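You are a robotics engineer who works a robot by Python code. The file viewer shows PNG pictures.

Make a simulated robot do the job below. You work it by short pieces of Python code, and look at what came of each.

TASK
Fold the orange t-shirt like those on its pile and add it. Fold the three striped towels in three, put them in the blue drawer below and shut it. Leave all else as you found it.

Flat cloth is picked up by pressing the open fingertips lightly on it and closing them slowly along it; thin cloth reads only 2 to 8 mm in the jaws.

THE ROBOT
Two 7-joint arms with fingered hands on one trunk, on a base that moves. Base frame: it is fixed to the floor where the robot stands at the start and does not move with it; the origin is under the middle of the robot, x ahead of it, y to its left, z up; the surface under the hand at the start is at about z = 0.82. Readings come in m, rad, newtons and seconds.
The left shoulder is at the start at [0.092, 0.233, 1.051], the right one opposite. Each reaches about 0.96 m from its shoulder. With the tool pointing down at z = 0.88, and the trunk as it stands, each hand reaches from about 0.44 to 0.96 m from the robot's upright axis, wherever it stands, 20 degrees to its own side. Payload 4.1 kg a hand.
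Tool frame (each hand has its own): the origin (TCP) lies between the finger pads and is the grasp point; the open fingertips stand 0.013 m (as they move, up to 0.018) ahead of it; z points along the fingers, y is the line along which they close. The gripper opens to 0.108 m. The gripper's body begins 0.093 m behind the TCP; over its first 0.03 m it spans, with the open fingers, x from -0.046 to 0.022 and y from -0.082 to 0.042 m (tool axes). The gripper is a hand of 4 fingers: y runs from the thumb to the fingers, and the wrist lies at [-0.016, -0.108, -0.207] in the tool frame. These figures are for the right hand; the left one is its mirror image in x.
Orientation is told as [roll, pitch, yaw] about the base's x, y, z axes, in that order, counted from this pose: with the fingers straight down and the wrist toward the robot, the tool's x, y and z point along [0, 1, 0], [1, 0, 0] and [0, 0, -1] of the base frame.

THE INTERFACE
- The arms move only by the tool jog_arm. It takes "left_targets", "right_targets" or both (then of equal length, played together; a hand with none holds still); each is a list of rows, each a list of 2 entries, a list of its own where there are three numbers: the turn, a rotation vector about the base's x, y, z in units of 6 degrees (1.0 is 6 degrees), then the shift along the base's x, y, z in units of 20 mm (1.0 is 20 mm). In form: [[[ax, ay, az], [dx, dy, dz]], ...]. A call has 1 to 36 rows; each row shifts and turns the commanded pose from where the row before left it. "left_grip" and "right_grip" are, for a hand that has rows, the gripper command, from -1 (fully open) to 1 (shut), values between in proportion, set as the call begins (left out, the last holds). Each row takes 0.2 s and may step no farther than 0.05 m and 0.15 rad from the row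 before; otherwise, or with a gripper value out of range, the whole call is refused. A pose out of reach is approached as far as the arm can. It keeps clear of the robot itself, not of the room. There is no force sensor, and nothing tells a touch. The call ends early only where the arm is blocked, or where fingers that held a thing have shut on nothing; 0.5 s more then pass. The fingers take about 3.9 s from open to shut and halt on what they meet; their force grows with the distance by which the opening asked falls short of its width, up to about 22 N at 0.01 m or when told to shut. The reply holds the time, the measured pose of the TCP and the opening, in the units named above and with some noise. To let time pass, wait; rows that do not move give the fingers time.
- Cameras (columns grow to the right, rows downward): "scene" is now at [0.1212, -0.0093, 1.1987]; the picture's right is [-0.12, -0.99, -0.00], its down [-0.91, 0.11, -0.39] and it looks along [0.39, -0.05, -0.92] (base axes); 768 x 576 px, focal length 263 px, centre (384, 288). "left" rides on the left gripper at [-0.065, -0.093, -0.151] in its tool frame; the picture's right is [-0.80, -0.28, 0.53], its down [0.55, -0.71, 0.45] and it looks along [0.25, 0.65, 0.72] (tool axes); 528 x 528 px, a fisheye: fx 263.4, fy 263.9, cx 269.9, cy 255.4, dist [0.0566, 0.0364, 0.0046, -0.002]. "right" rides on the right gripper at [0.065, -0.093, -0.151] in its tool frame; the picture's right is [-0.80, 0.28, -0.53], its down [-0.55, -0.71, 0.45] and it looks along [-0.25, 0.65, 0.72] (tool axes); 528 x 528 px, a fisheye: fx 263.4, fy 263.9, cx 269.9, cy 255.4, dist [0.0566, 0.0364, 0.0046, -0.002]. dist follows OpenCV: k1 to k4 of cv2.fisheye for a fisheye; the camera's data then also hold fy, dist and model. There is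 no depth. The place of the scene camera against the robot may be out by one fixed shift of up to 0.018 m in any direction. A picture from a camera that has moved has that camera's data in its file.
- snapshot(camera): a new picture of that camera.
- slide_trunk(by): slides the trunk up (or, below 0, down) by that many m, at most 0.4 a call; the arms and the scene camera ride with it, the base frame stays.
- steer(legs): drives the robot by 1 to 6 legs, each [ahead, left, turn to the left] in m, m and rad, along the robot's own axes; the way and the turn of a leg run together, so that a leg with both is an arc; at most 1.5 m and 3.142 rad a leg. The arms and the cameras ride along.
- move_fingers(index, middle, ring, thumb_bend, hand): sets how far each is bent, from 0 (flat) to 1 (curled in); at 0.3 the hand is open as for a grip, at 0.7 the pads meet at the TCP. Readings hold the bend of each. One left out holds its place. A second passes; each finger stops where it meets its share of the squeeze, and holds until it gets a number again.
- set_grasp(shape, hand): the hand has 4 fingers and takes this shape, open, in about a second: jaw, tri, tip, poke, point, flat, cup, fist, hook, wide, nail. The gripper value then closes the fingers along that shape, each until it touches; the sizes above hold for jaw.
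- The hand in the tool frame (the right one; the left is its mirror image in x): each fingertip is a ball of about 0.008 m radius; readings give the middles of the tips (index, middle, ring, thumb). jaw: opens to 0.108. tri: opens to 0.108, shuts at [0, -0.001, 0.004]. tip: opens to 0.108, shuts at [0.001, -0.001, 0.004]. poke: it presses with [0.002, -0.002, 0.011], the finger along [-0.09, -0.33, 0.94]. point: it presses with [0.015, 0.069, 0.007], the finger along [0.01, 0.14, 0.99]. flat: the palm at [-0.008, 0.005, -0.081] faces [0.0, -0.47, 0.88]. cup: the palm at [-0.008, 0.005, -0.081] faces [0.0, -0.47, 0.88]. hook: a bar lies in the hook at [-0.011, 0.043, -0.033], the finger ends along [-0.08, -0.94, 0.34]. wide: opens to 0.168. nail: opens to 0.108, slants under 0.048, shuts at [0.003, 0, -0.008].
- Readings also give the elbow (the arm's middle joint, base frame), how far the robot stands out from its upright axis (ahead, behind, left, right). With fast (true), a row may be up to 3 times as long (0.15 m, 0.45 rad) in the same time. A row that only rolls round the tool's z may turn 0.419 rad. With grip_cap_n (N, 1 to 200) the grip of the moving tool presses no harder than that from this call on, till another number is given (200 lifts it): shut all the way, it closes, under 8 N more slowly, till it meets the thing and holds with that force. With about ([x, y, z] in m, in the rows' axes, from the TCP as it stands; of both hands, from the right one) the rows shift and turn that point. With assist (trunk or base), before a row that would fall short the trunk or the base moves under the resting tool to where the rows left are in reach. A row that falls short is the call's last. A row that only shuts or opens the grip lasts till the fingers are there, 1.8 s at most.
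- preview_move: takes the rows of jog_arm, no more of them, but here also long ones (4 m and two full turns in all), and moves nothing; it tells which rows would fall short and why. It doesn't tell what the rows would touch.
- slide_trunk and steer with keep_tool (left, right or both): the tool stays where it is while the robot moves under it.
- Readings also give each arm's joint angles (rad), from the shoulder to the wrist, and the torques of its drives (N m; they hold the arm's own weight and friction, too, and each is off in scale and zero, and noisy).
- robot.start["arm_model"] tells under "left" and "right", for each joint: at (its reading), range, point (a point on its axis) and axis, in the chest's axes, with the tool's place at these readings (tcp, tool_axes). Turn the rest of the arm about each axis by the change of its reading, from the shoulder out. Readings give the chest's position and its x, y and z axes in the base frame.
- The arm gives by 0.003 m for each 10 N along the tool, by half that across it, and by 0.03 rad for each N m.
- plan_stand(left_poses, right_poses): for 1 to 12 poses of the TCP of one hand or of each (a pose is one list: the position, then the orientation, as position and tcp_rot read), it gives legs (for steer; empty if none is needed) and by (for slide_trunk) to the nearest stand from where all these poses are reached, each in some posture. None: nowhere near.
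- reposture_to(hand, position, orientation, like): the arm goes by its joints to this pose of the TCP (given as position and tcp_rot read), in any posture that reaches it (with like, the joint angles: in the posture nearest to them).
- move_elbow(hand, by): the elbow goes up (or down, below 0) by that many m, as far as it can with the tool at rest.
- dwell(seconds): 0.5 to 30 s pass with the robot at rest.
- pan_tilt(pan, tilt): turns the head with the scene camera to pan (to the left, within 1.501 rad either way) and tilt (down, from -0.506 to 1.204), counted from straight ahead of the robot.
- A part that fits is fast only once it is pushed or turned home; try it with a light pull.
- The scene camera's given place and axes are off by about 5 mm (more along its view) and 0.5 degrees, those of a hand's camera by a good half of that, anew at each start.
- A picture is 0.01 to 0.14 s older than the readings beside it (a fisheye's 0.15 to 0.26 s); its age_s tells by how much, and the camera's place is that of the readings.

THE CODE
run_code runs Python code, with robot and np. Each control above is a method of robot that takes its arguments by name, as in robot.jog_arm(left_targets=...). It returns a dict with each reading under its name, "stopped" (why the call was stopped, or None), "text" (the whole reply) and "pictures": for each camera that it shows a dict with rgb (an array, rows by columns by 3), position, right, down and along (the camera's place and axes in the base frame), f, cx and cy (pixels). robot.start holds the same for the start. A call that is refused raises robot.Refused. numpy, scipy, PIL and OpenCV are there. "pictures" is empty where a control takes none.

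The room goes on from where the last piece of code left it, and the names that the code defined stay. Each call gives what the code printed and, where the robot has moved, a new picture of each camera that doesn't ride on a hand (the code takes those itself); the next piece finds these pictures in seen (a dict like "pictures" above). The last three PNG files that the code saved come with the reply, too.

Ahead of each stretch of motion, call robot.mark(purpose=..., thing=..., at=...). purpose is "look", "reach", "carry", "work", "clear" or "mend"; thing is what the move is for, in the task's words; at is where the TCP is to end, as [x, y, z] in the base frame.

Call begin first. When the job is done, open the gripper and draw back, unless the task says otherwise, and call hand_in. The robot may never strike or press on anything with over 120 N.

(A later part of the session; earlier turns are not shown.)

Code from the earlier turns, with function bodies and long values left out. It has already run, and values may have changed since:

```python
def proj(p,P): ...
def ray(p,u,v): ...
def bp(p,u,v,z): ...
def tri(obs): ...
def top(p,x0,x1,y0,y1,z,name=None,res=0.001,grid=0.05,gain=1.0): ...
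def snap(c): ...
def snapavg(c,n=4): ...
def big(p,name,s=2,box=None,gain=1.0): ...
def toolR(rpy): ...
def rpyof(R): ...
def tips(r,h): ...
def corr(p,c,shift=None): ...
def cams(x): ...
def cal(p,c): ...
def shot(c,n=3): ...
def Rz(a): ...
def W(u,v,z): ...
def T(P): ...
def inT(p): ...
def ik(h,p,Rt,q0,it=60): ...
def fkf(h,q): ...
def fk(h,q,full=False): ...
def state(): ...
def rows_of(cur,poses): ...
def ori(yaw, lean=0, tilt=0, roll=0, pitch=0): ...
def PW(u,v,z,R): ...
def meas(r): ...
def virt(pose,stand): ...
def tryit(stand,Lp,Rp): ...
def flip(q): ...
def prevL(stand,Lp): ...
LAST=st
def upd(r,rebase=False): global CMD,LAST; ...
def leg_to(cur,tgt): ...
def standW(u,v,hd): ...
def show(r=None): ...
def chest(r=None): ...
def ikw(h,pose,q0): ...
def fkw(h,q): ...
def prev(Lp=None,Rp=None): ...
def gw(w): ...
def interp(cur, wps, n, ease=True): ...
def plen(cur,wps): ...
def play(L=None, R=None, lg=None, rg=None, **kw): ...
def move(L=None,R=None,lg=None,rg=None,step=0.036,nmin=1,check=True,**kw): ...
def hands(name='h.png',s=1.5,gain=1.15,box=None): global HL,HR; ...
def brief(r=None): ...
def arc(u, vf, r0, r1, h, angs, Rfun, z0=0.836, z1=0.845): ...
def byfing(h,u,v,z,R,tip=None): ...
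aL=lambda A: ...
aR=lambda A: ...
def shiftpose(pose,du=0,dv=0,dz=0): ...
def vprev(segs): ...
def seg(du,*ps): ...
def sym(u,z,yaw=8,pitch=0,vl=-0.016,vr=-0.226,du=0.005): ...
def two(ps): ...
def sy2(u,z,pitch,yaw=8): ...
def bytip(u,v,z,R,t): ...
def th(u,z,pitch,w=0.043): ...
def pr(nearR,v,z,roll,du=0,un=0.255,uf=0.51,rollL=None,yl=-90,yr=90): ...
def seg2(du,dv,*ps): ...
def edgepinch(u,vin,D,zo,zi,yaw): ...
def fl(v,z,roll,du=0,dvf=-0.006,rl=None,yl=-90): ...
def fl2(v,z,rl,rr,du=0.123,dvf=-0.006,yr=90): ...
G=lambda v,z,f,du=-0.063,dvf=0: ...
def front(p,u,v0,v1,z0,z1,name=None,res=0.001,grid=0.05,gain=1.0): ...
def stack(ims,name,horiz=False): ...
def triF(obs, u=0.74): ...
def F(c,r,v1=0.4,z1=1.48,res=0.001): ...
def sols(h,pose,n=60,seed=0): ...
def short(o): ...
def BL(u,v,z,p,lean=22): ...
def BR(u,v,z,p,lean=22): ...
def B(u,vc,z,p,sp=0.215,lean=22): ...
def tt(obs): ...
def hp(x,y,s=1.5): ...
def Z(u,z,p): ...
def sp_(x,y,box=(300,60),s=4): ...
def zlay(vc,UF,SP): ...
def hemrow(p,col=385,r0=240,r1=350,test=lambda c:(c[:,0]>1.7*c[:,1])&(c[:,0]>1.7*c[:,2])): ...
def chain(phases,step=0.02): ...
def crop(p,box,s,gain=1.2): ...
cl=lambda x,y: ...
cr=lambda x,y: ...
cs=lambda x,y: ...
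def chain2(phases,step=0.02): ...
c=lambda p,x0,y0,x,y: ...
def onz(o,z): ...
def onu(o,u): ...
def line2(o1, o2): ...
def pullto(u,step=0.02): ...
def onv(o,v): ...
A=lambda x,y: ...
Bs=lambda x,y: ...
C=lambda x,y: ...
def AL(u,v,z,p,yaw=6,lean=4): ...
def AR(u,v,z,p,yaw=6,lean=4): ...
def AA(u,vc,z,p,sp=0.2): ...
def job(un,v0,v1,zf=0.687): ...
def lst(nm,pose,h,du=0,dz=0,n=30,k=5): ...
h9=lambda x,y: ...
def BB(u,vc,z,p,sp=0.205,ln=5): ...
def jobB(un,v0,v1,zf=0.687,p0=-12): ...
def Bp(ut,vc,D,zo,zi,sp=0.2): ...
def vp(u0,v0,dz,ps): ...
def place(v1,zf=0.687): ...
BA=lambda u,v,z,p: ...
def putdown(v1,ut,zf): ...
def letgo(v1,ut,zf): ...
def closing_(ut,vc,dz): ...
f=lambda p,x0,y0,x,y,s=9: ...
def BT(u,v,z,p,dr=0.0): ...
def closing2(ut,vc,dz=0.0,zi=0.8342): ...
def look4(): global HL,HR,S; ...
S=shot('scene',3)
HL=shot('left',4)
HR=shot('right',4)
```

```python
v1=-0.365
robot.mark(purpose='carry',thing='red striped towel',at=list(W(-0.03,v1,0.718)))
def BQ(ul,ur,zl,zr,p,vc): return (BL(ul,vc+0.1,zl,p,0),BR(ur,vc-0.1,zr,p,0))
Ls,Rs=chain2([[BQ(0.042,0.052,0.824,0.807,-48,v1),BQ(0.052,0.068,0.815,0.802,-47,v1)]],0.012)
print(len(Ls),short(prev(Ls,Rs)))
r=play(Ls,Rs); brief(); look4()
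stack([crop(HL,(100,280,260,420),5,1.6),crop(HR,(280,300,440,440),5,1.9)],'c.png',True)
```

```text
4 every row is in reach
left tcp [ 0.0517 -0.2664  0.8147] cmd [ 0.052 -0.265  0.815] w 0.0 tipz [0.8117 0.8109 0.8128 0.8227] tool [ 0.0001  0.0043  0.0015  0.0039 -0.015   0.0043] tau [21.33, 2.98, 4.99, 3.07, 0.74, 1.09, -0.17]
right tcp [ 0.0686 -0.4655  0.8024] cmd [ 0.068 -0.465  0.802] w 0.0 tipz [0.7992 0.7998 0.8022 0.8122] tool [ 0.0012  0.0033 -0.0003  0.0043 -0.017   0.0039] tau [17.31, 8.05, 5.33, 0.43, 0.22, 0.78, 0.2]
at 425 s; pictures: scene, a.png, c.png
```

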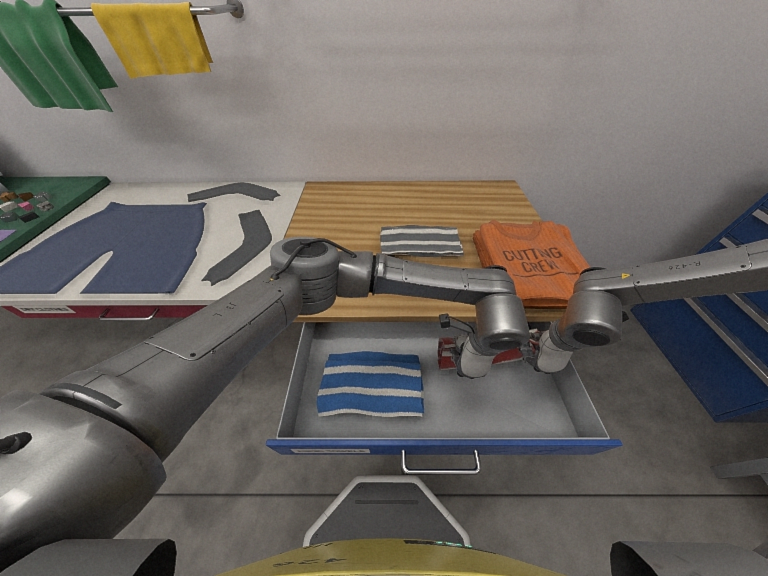

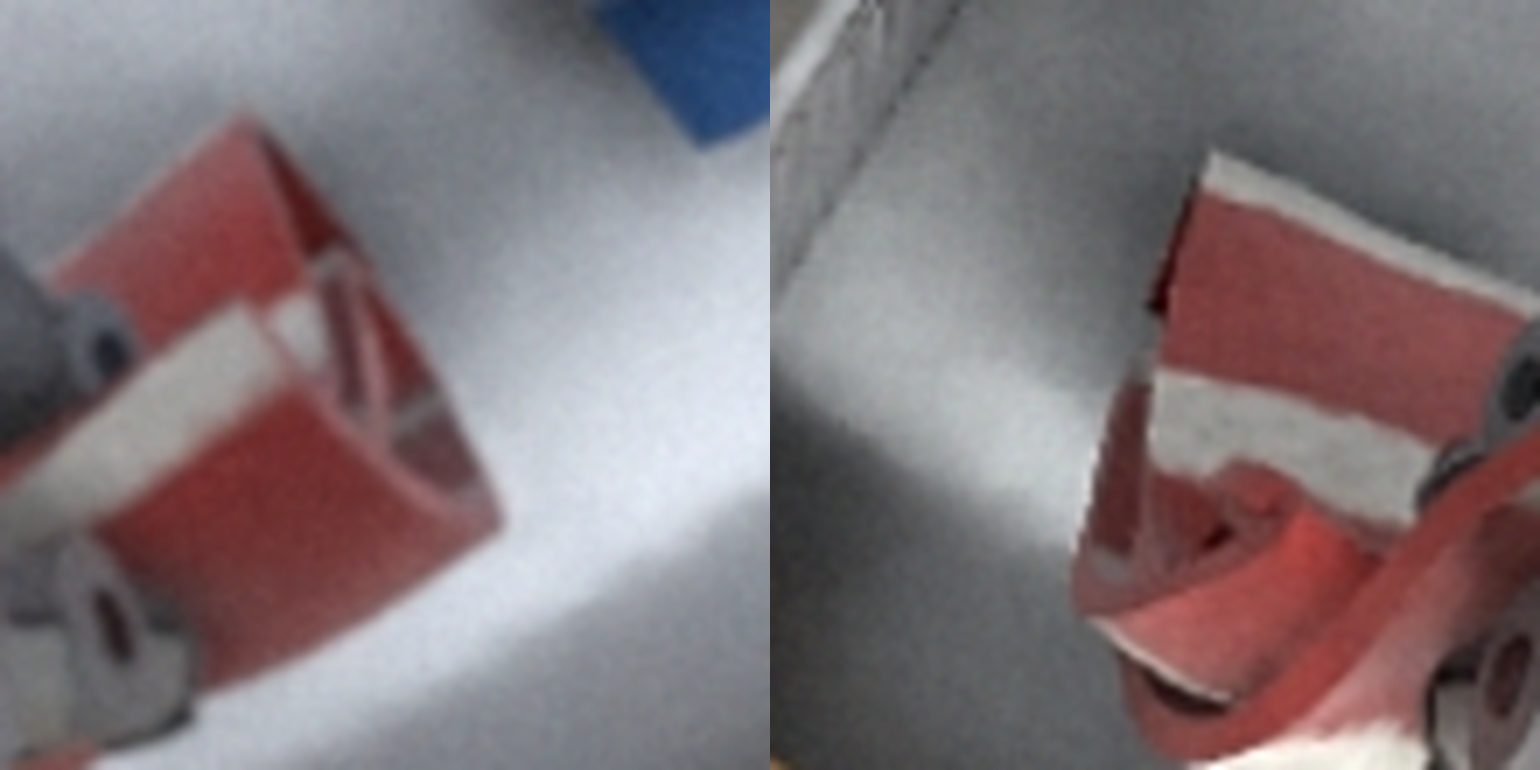

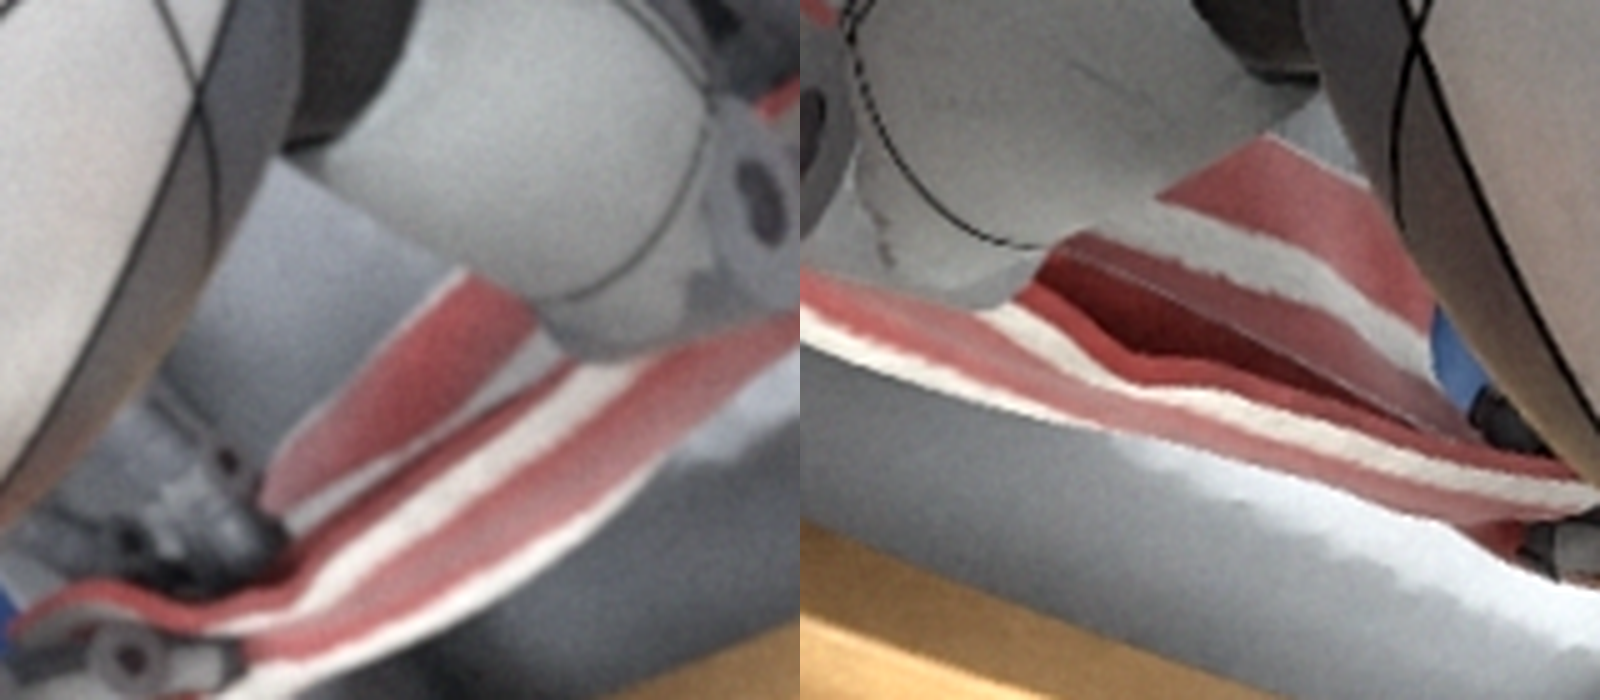

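```python
for z in (0.70,0.71,0.72,0.73):
    print(z,'L fold',onz(f(HL,260,230,335,245,7),z),'R fold',onz(f(HR,150,230,1143-770,350,7),z))
print('R end',onz(f(HR,150,230,1150-770,310,7),0.692),'L end?',onz(f(HL,260,230,365,265,7),0.692))
print('knee',onz(f(HL,260,230,245,110,7),0.705),onz(f(HR,150,230,1213-770,150,7),0.705))
stack([crop(S,(420,320,480,385),12,1.6),crop(HL,(280,240,340,305),12,1.6)],'b.png',True)
```

```text
0.7 L fold [ 0.0613 -0.2426  0.7   ] R fold [ 0.104  -0.5011  0.7   ]
0.71 L fold [ 0.0593 -0.2411  0.71  ] R fold [ 0.1008 -0.5021  0.71  ]
0.72 L fold [ 0.0573 -0.2396  0.72  ] R fold [ 0.0975 -0.5031  0.72  ]
0.73 L fold [ 0.0553 -0.2381  0.73  ] R fold [ 0.0943 -0.5041  0.73  ]
R end [ 0.1006 -0.5029  0.692 ] L end? [ 0.0684 -0.2416  0.692 ]
knee [ 0.0347 -0.2413  0.705 ] [ 0.0716 -0.5095  0.705 ]
at 425 s; pictures: b.png
```

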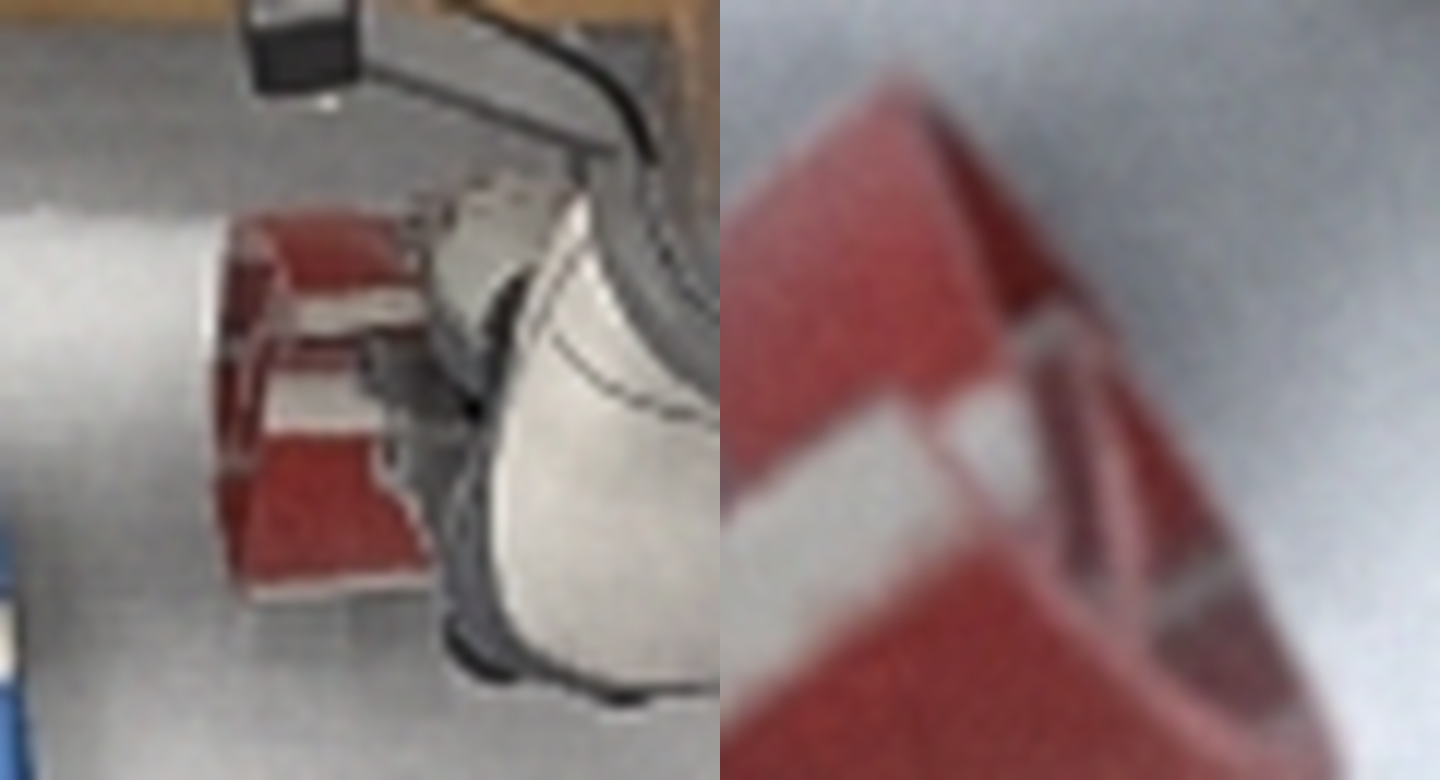

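```python
pts=[(0.045,0.060,0.803,0.795,-45),(0.025,0.042,0.792,0.783,-42),(0.0,0.02,0.772,0.765,-37),(-0.022,0.0,0.745,0.742,-31),(-0.038,-0.016,0.725,0.725,-27),(-0.043,-0.025,0.718,0.718,-25)]
Ls,Rs=chain2([[BQ(*p,v1) for p in pts]],0.016)
print(len(Ls),short(prev(Ls,Rs)))
r=play(Ls,Rs); brief(); hands('h.png',1.5,1.3)
```

```text
9 every row is in reach
left tcp [-0.0435 -0.267   0.7186] cmd [-0.043 -0.265  0.718] w 0.0 tipz [0.714  0.714  0.7166 0.7211] tool [ 0.0027  0.0039  0.0023  0.0039 -0.0138  0.0038] tau [18.88, -0.89, 3.9, 3.65, 0.95, 0.99, -0.06]
right tcp [-0.0252 -0.4661  0.7183] cmd [-0.025 -0.465  0.718] w 0.0 tipz [0.7148 0.7141 0.7185 0.7221] tool [ 0.0012  0.0033  0.0012  0.0041 -0.0164  0.0035] tau [17.17, 9.68, 4.46, 0.87, 0.35, 1.05, 0.23]
at 427 s; pictures: scene, h.png
```

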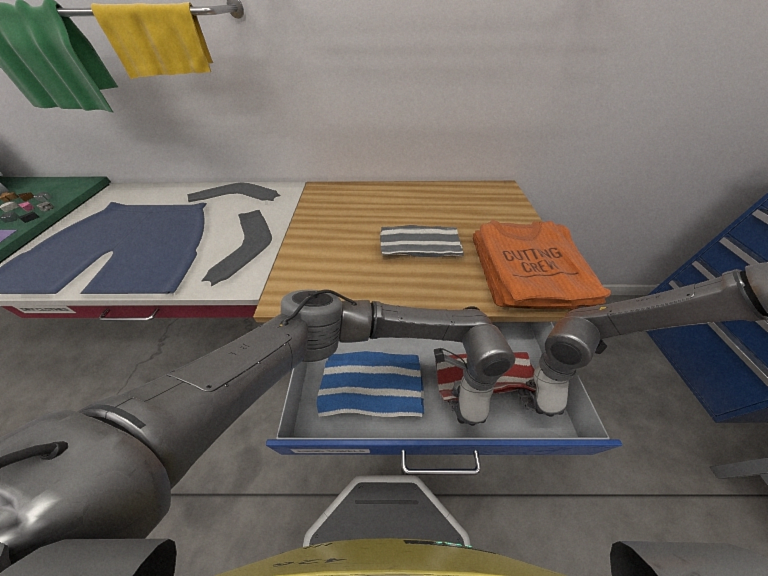

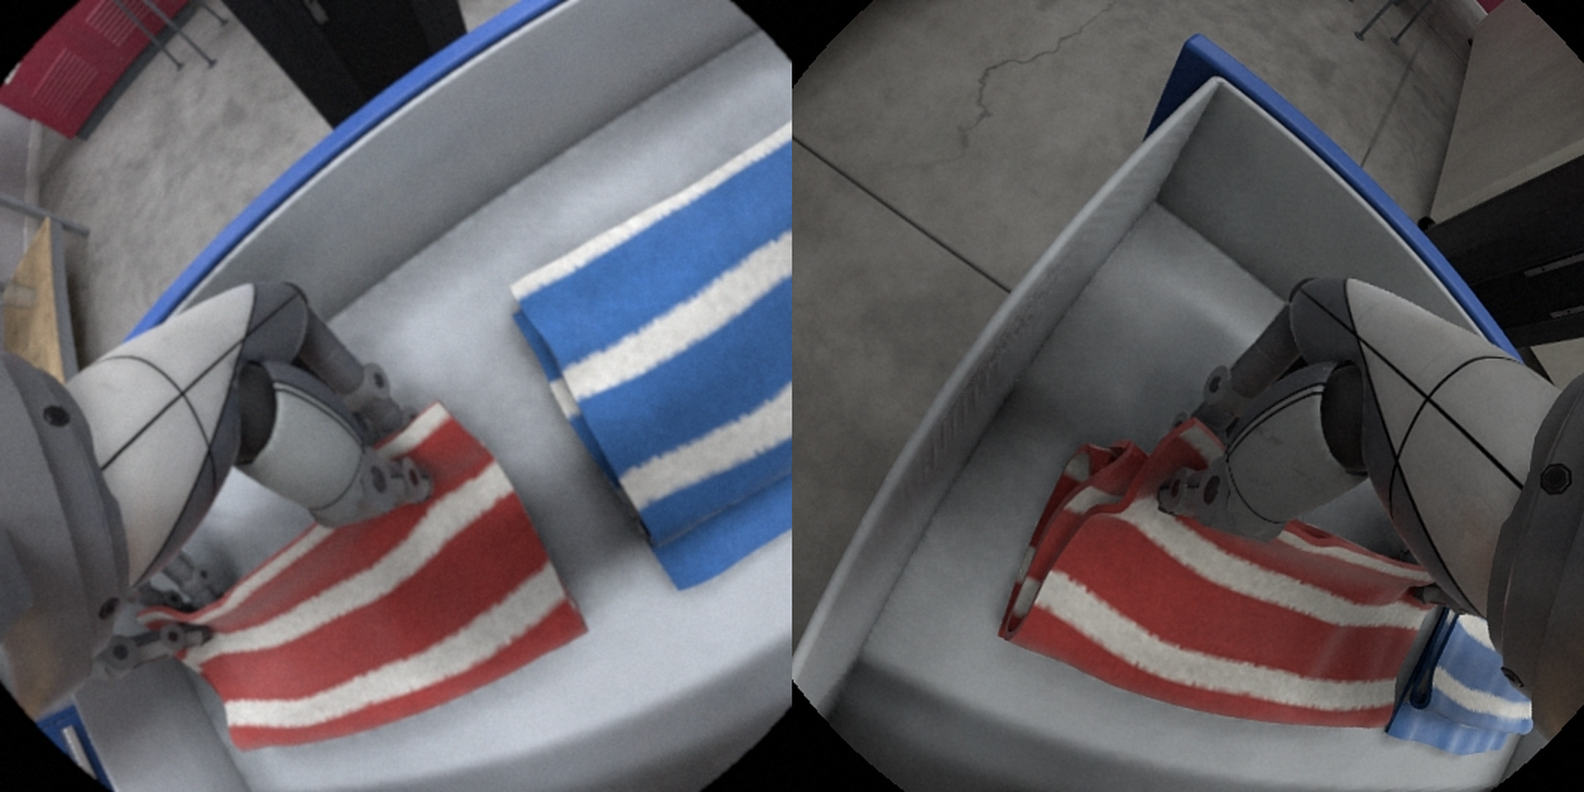

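```python
S=shot('scene',3)
stack([crop(HR,(130,250,310,440),5,2.0),crop(S,(425,335,585,425),5,1.5)],'a.png',True)
print(onz(hp(587,630),0.693),onz(hp(1000,637),0.693),onz(hp(1390,728),0.693),onz(hp(240,750),0.693))
```

```text
[ 0.077  -0.2356  0.693 ] [ 0.0935 -0.4962  0.693 ] [ 0.0776 -0.1889  0.693 ] [ 0.0901 -0.524   0.693 ]
at 427 s; pictures: a.png
```

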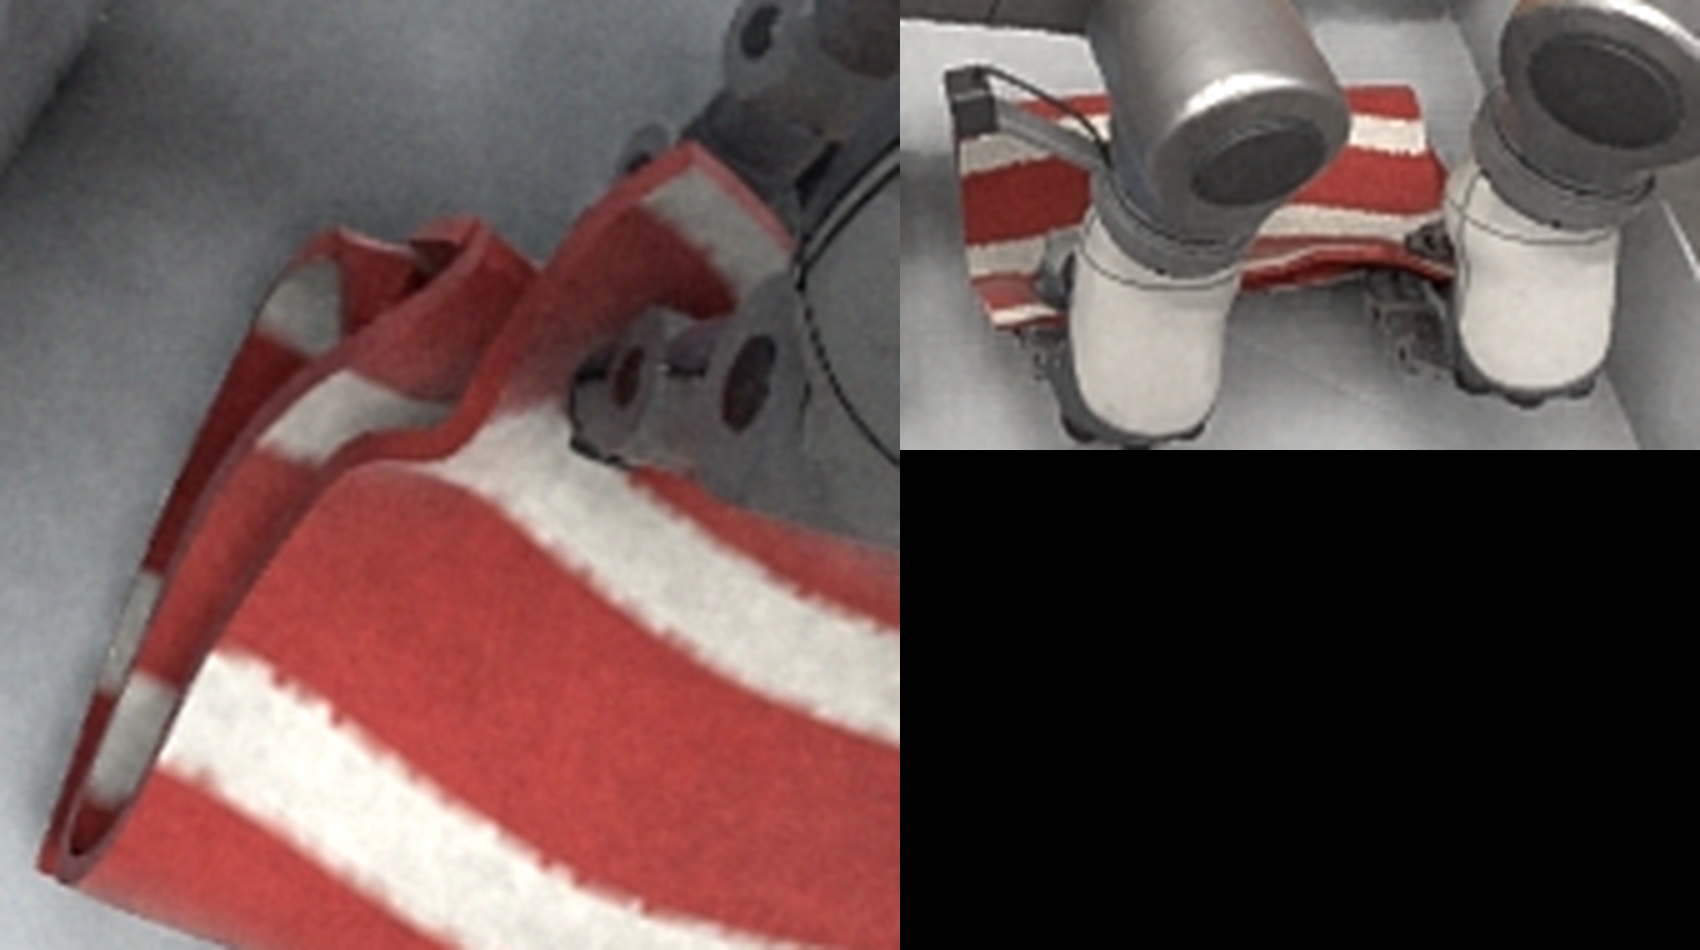

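```python
Ls,Rs=two([BQ(-0.044,-0.031,0.718,0.718,-25,v1),BQ(-0.045,-0.037,0.718,0.718,-25,v1)])
r=play(Ls,Rs)
robot.mark(purpose='clear',thing='red striped towel',at=list(W(-0.05,v1,0.81)))
rel=[BQ(-0.046,-0.038,0.718,0.718,-23,v1),BQ(-0.047,-0.039,0.718,0.718,-21,v1),BQ(-0.048,-0.040,0.718,0.718,-19,v1),BQ(-0.049,-0.041,0.718,0.718,-18,v1),BQ(-0.050,-0.042,0.718,0.718,-17,v1),BQ(-0.051,-0.043,0.718,0.718,-16,v1),BQ(-0.052,-0.044,0.718,0.718,-15,v1),BQ(-0.052,-0.045,0.719,0.719,-15,v1),BQ(-0.053,-0.046,0.721,0.721,-15,v1)]
Ls,Rs=two(rel); print(short(prev(Ls,Rs)))
r=play(Ls,Rs,gw(0.048),gw(0.048)); brief(); hands('h.png',1.5,1.3)
```

```text
every row is in reach
left tcp [-0.0532 -0.2663  0.7208] cmd [-0.053 -0.265  0.721] w 0.048 tipz [0.7091 0.7076 0.7122 0.7262] tool [ 0.0322  0.0035  0.0319  0.005  -0.032   0.003 ] tau [19.99, -2.56, 4.66, 3.57, 1.05, 0.31, -0.17]
right tcp [-0.0454 -0.4665  0.721 ] cmd [-0.046 -0.465  0.721] w 0.0487 tipz [0.7088 0.7094 0.7133 0.7276] tool [ 0.0316  0.004   0.0326  0.0032 -0.0331  0.0022] tau [18.28, 8.42, 4.72, 2.62, 0.7, 0.6, 0.05]
at 430 s; pictures: scene, h.png
```

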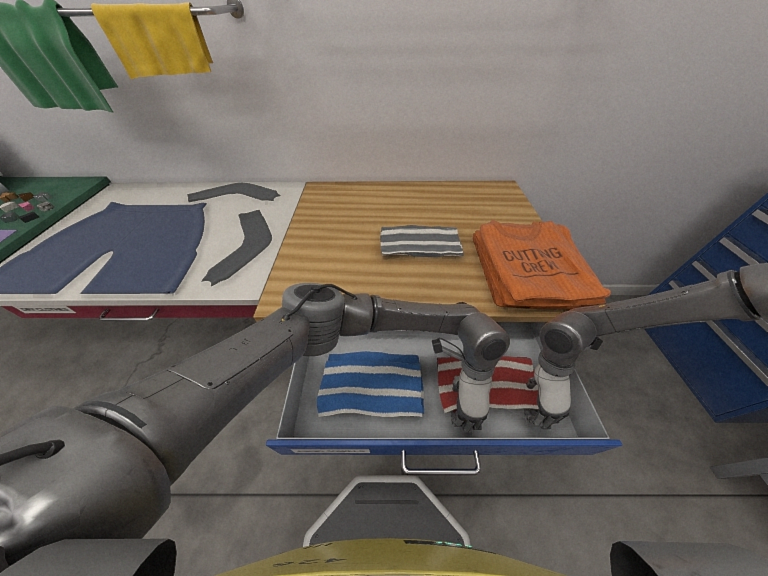

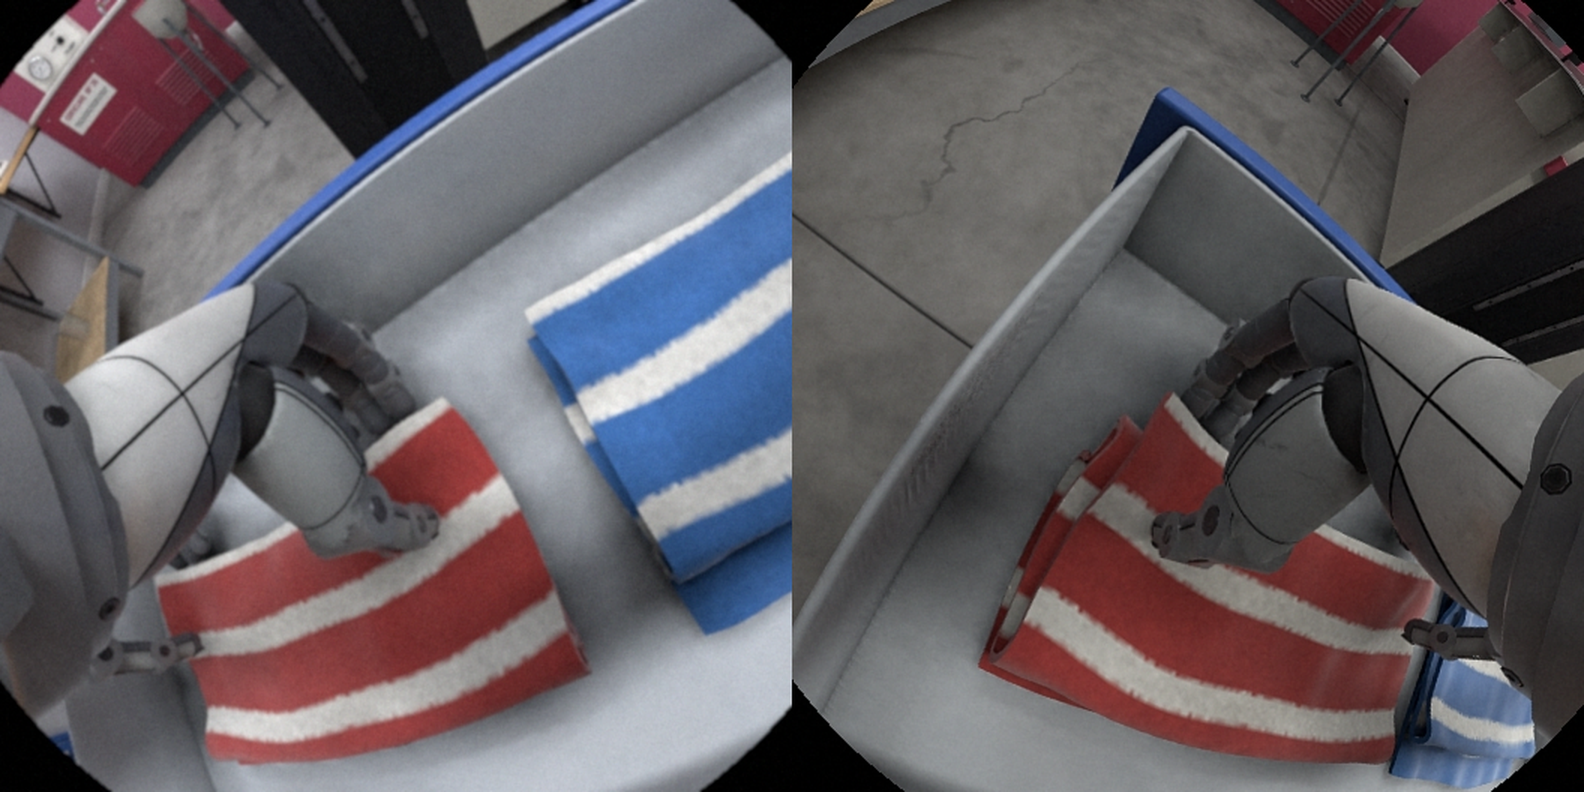

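```python
Ls,Rs=chain2([[BQ(-0.058,-0.053,0.728,0.728,-15,v1),BQ(-0.059,-0.056,0.75,0.75,-15,v1),BQ(-0.04,-0.04,0.81,0.81,-15,v1),BQ(0.0,0.0,0.88,0.88,-15,v1+0.03)]],0.025)
print(len(Ls),short(prev(Ls,Rs)))
r=play(Ls,Rs); brief(); hands('h.png',1.5,1.3); S=shot('scene',3)
stack([top(inT(HL),-0.15,0.15,-0.57,0.15,0.70,res=0.0005,gain=1.3),top(inT(HR),-0.15,0.15,-0.57,0.15,0.70,res=0.0005,gain=1.6)],'a.png')
```

```text
8 every row is in reach
left tcp [-0.0005 -0.2367  0.8807] cmd [ 0.    -0.235  0.88 ] w 0.048 tipz [0.869  0.8676 0.8722 0.8861] tool [ 0.0322  0.0035  0.0319  0.005  -0.032   0.003 ] tau [23.3, 3.53, 5.5, 2.95, 1.12, 0.31, -0.22]
right tcp [ 0.0009 -0.4362  0.8801] cmd [-0.    -0.435  0.88 ] w 0.0487 tipz [0.8679 0.8685 0.8724 0.8867] tool [ 0.0316  0.004   0.0326  0.0032 -0.0331  0.0022] tau [18.42, 5.58, 6.78, 1.21, 0.97, 0.64, 0.0]
at 432 s; pictures: scene, h.png, a.png
```

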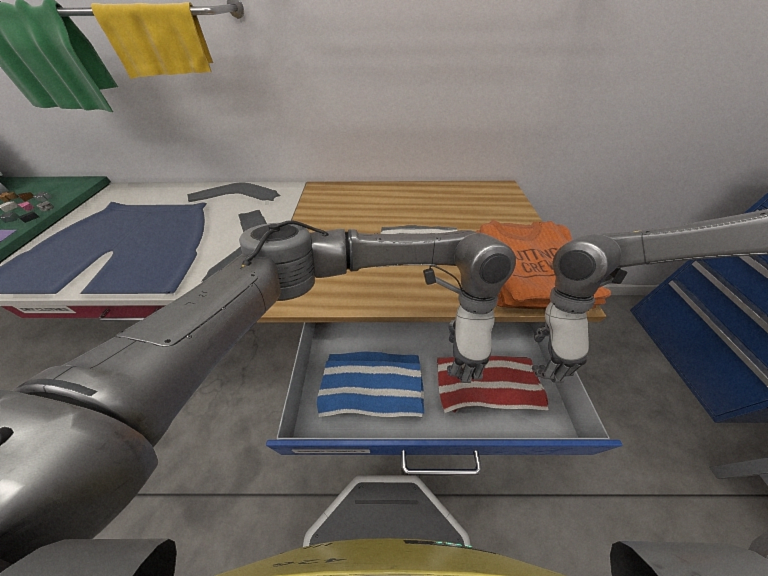

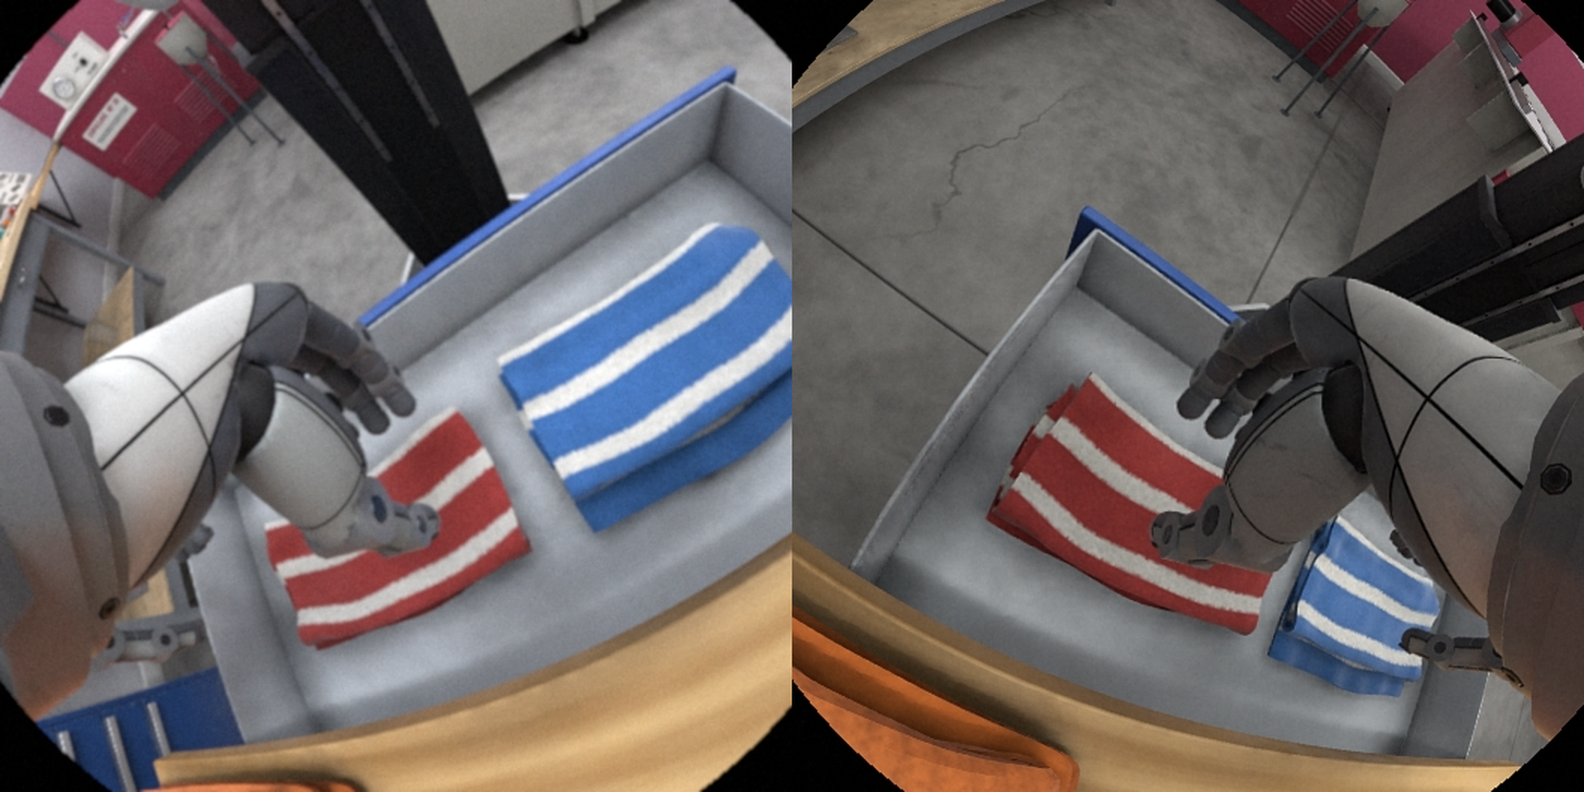

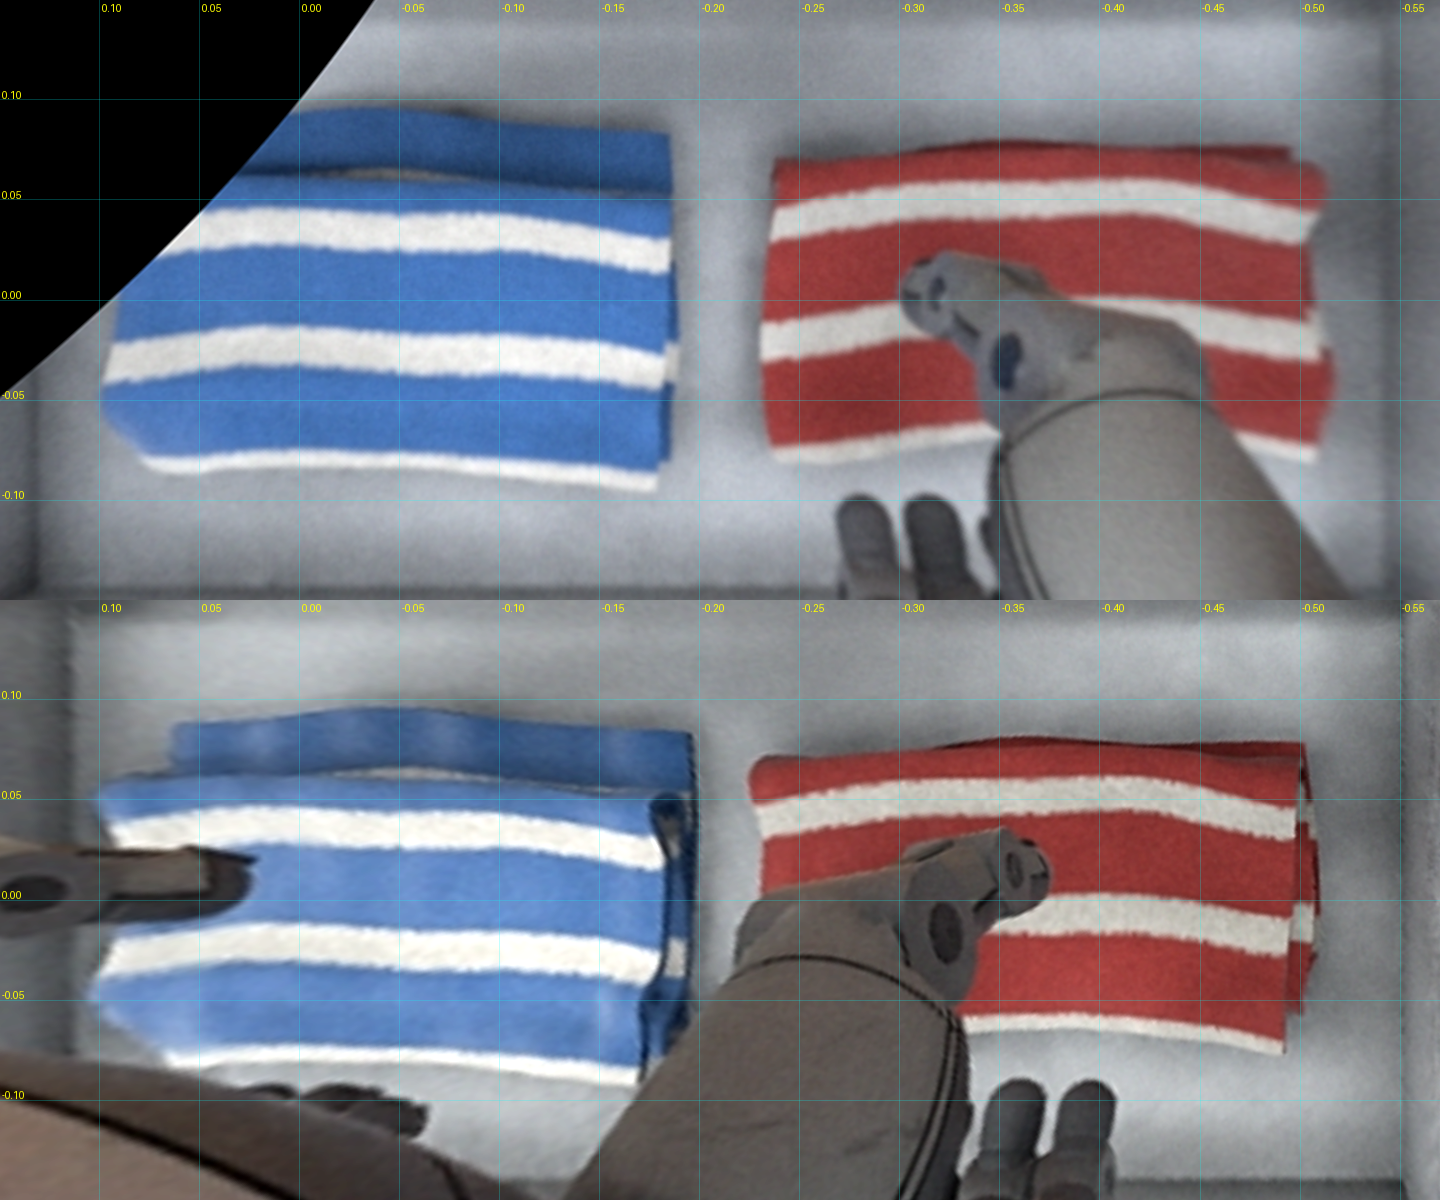

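```python
S=shot('scene',5)
stack([top(inT(S),-0.15,0.13,-0.25,0.15,0.70,res=0.0005,gain=1.3),crop(S,(305,340,435,430),6.5,1.4)],'a.png',True)
crop(HR,(310,320,450,480),6,1.5).save('b.png')
print(LAST['text'])
```

```text
t: 432.3
left_position: [0.0394, -0.2334, 0.8807]
left_tcp_rot: [0.0, 0.262, -2.974]
left_width: 0.048
left_shape: jaw
left_bend: [0.52, 0.52, 0.52, 0.52]
left_fingertips: [[-0.0088, 0.0322, 0.0035], [0.0085, 0.0319, 0.005], [0.0278, 0.0327, 0.0], [0.0028, -0.032, 0.003]]
left_joint angles: [1.332, 0.143, -1.328, 1.342, -1.456, 1.538, 1.417]
left_joint torques: [23.3, 3.53, 5.5, 2.95, 1.12, 0.31, -0.22]
left_elbow: [0.02, 0.085, 1.124]
right_position: [0.0744, -0.4298, 0.8801]
right_tcp_rot: [-0.003, 0.265, -2.969]
right_width: 0.0487
right_shape: jaw
right_bend: [0.52, 0.52, 0.52, 0.52]
right_fingertips: [[0.0097, 0.0316, 0.004], [-0.0104, 0.0326, 0.0032], [-0.027, 0.0317, -0.0005], [-0.0031, -0.0331, 0.0022]]
right_joint angles: [1.567, 1.337, -2.082, 1.93, -1.241, 1.145, 0.644]
right_joint torques: [18.42, 5.58, 6.78, 1.21, 0.97, 0.64, 0.0]
right_elbow: [-0.005, -0.64, 1.311]
left joints allow a turn about the tool's z of: [0.873, -1.92]
right joints allow a turn about the tool's z of: [1.92, -1.222]
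trunk travel left (down, up): [-0.718, 0.222]
robot x, y, heading: [-0.4019, -0.1636, 0.17]
stands out: [0.58, 0.29, 0.31, 0.63]
chest position: [-0.3957, -0.162, 1.2119]
chest axes: [[0.9861, 0.1663, -0.0042], [-0.1663, 0.9861, 0.0019], [0.0044, -0.0012, 1.0]]
head pan, tilt: [0.0, 0.85]
at 432 s; pictures: a.png, b.png
```

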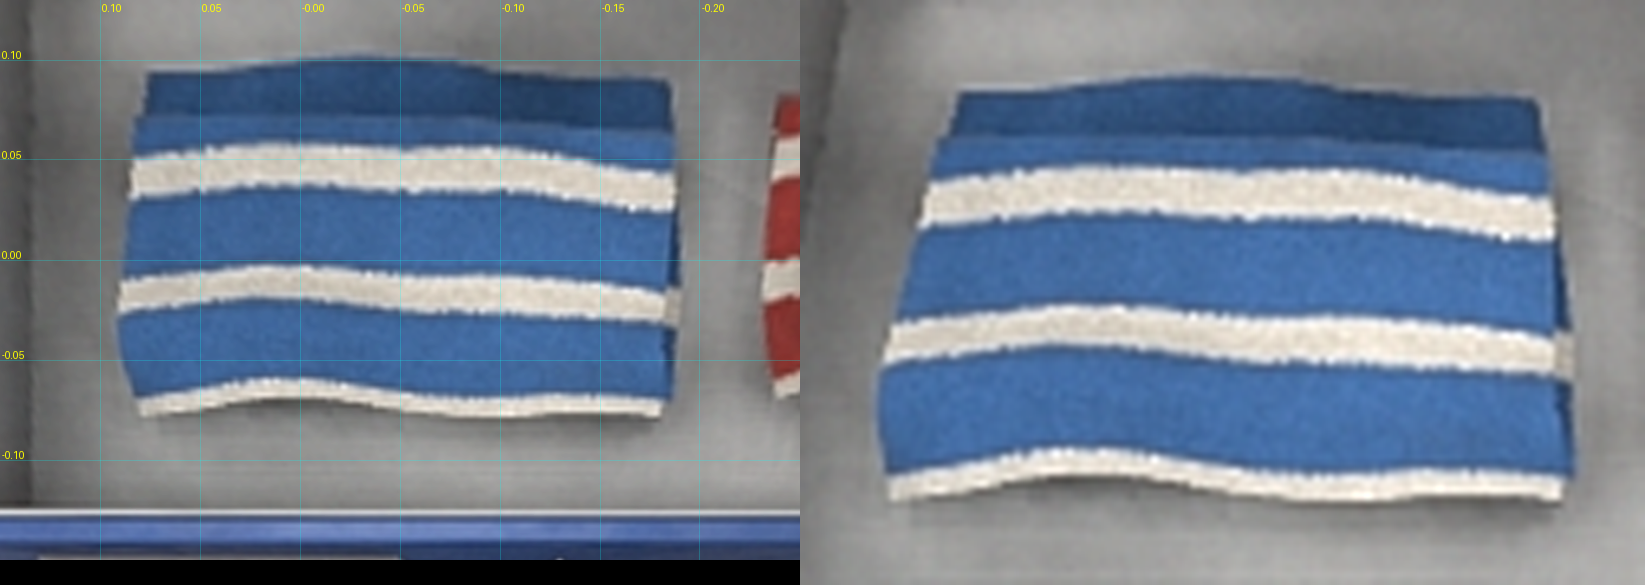

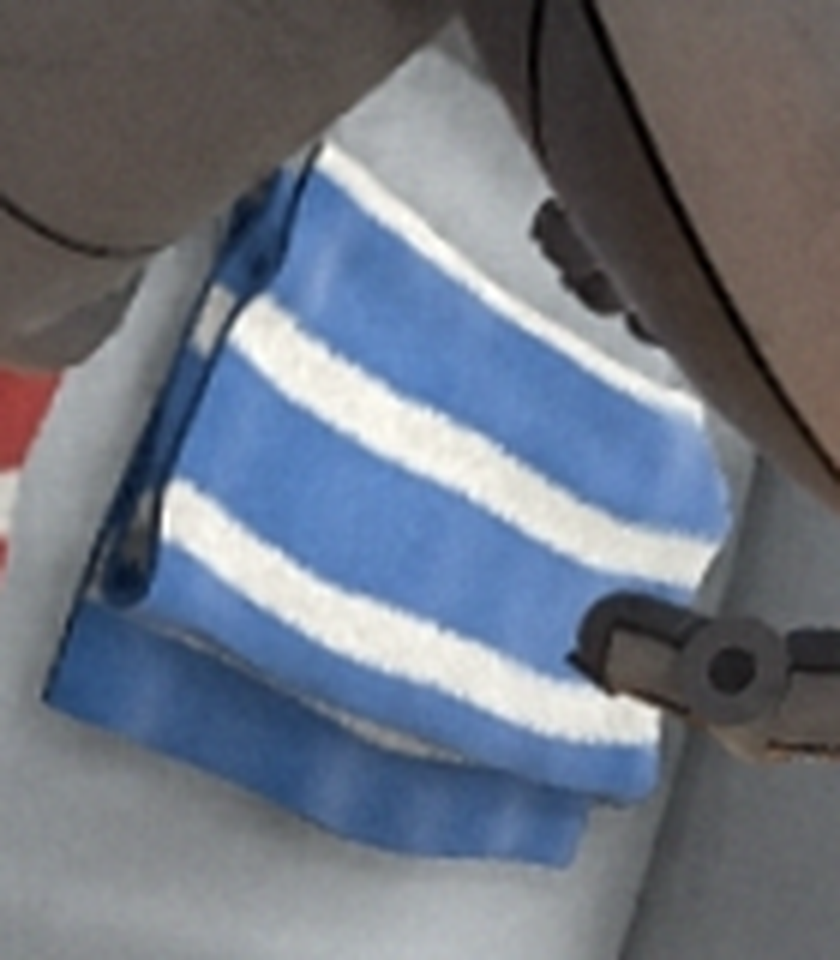

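```python
vb=-0.05
def FT(uf,zf,p,vc,sp=0.17,y=0.032):
    R=ori(180,pitch=p); o=np.array([uf,0,zf])-R@np.array([0,y,0.004])
    return (PW(o[0],vc+sp/2,o[2],R),PW(o[0],vc-sp/2,o[2],R))
robot.mark(purpose='reach',thing='blue striped towel',at=list(FT(0.015,0.704,-28,vb)[0][0]))
Ls,Rs=chain2([[FT(-0.01,0.845,-22,-0.2,0.19),FT(0.008,0.79,-27,-0.08,0.175),FT(0.014,0.745,-28,vb),FT(0.015,0.72,-28,vb)]],0.03)
for z in (0.713,0.708,0.705,0.7045):
    a=FT(0.015,z,-28,vb); Ls.append(a[0]); Rs.append(a[1])
print(len(Ls),short(prev(Ls,Rs)))
print(short(prev(*[x+[FT(0.045,0.7045,-28,vb)[k]] for k,x in enumerate((Ls,Rs))])))
```

```text
17 every row is in reach
every row is in reach
at 432 s; pictures: scene
```

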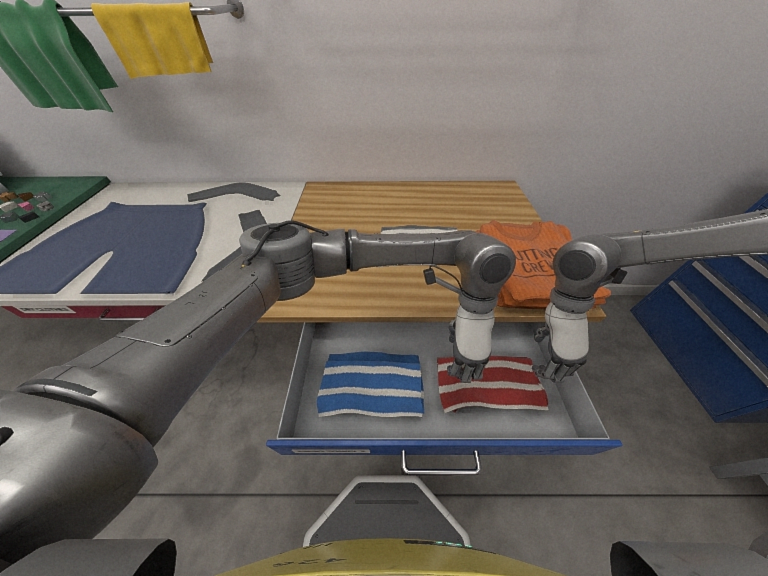

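```python
r=play(Ls,Rs); brief(); hands('h.png',1.5,1.3)
```

```text
left tcp [0.0402 0.0349 0.7244] cmd [0.0414 0.035  0.7231] w 0.0478 tipz [0.7058 0.7071 0.7092 0.7367] tool [ 0.0319  0.0042  0.0307  0.0034 -0.032   0.003 ] tau [20.19, 8.11, 3.82, 3.45, 0.74, 0.13, -0.28]
right tcp [ 0.0413 -0.1346  0.7248] cmd [ 0.0414 -0.135   0.7231] w 0.0475 tipz [0.7067 0.7069 0.7106 0.7383] tool [ 0.0307  0.0043  0.031   0.0039 -0.0331  0.0022] tau [23.75, 6.48, 6.42, 1.32, 0.81, 0.39, 0.02]
at 436 s; pictures: scene, h.png
```

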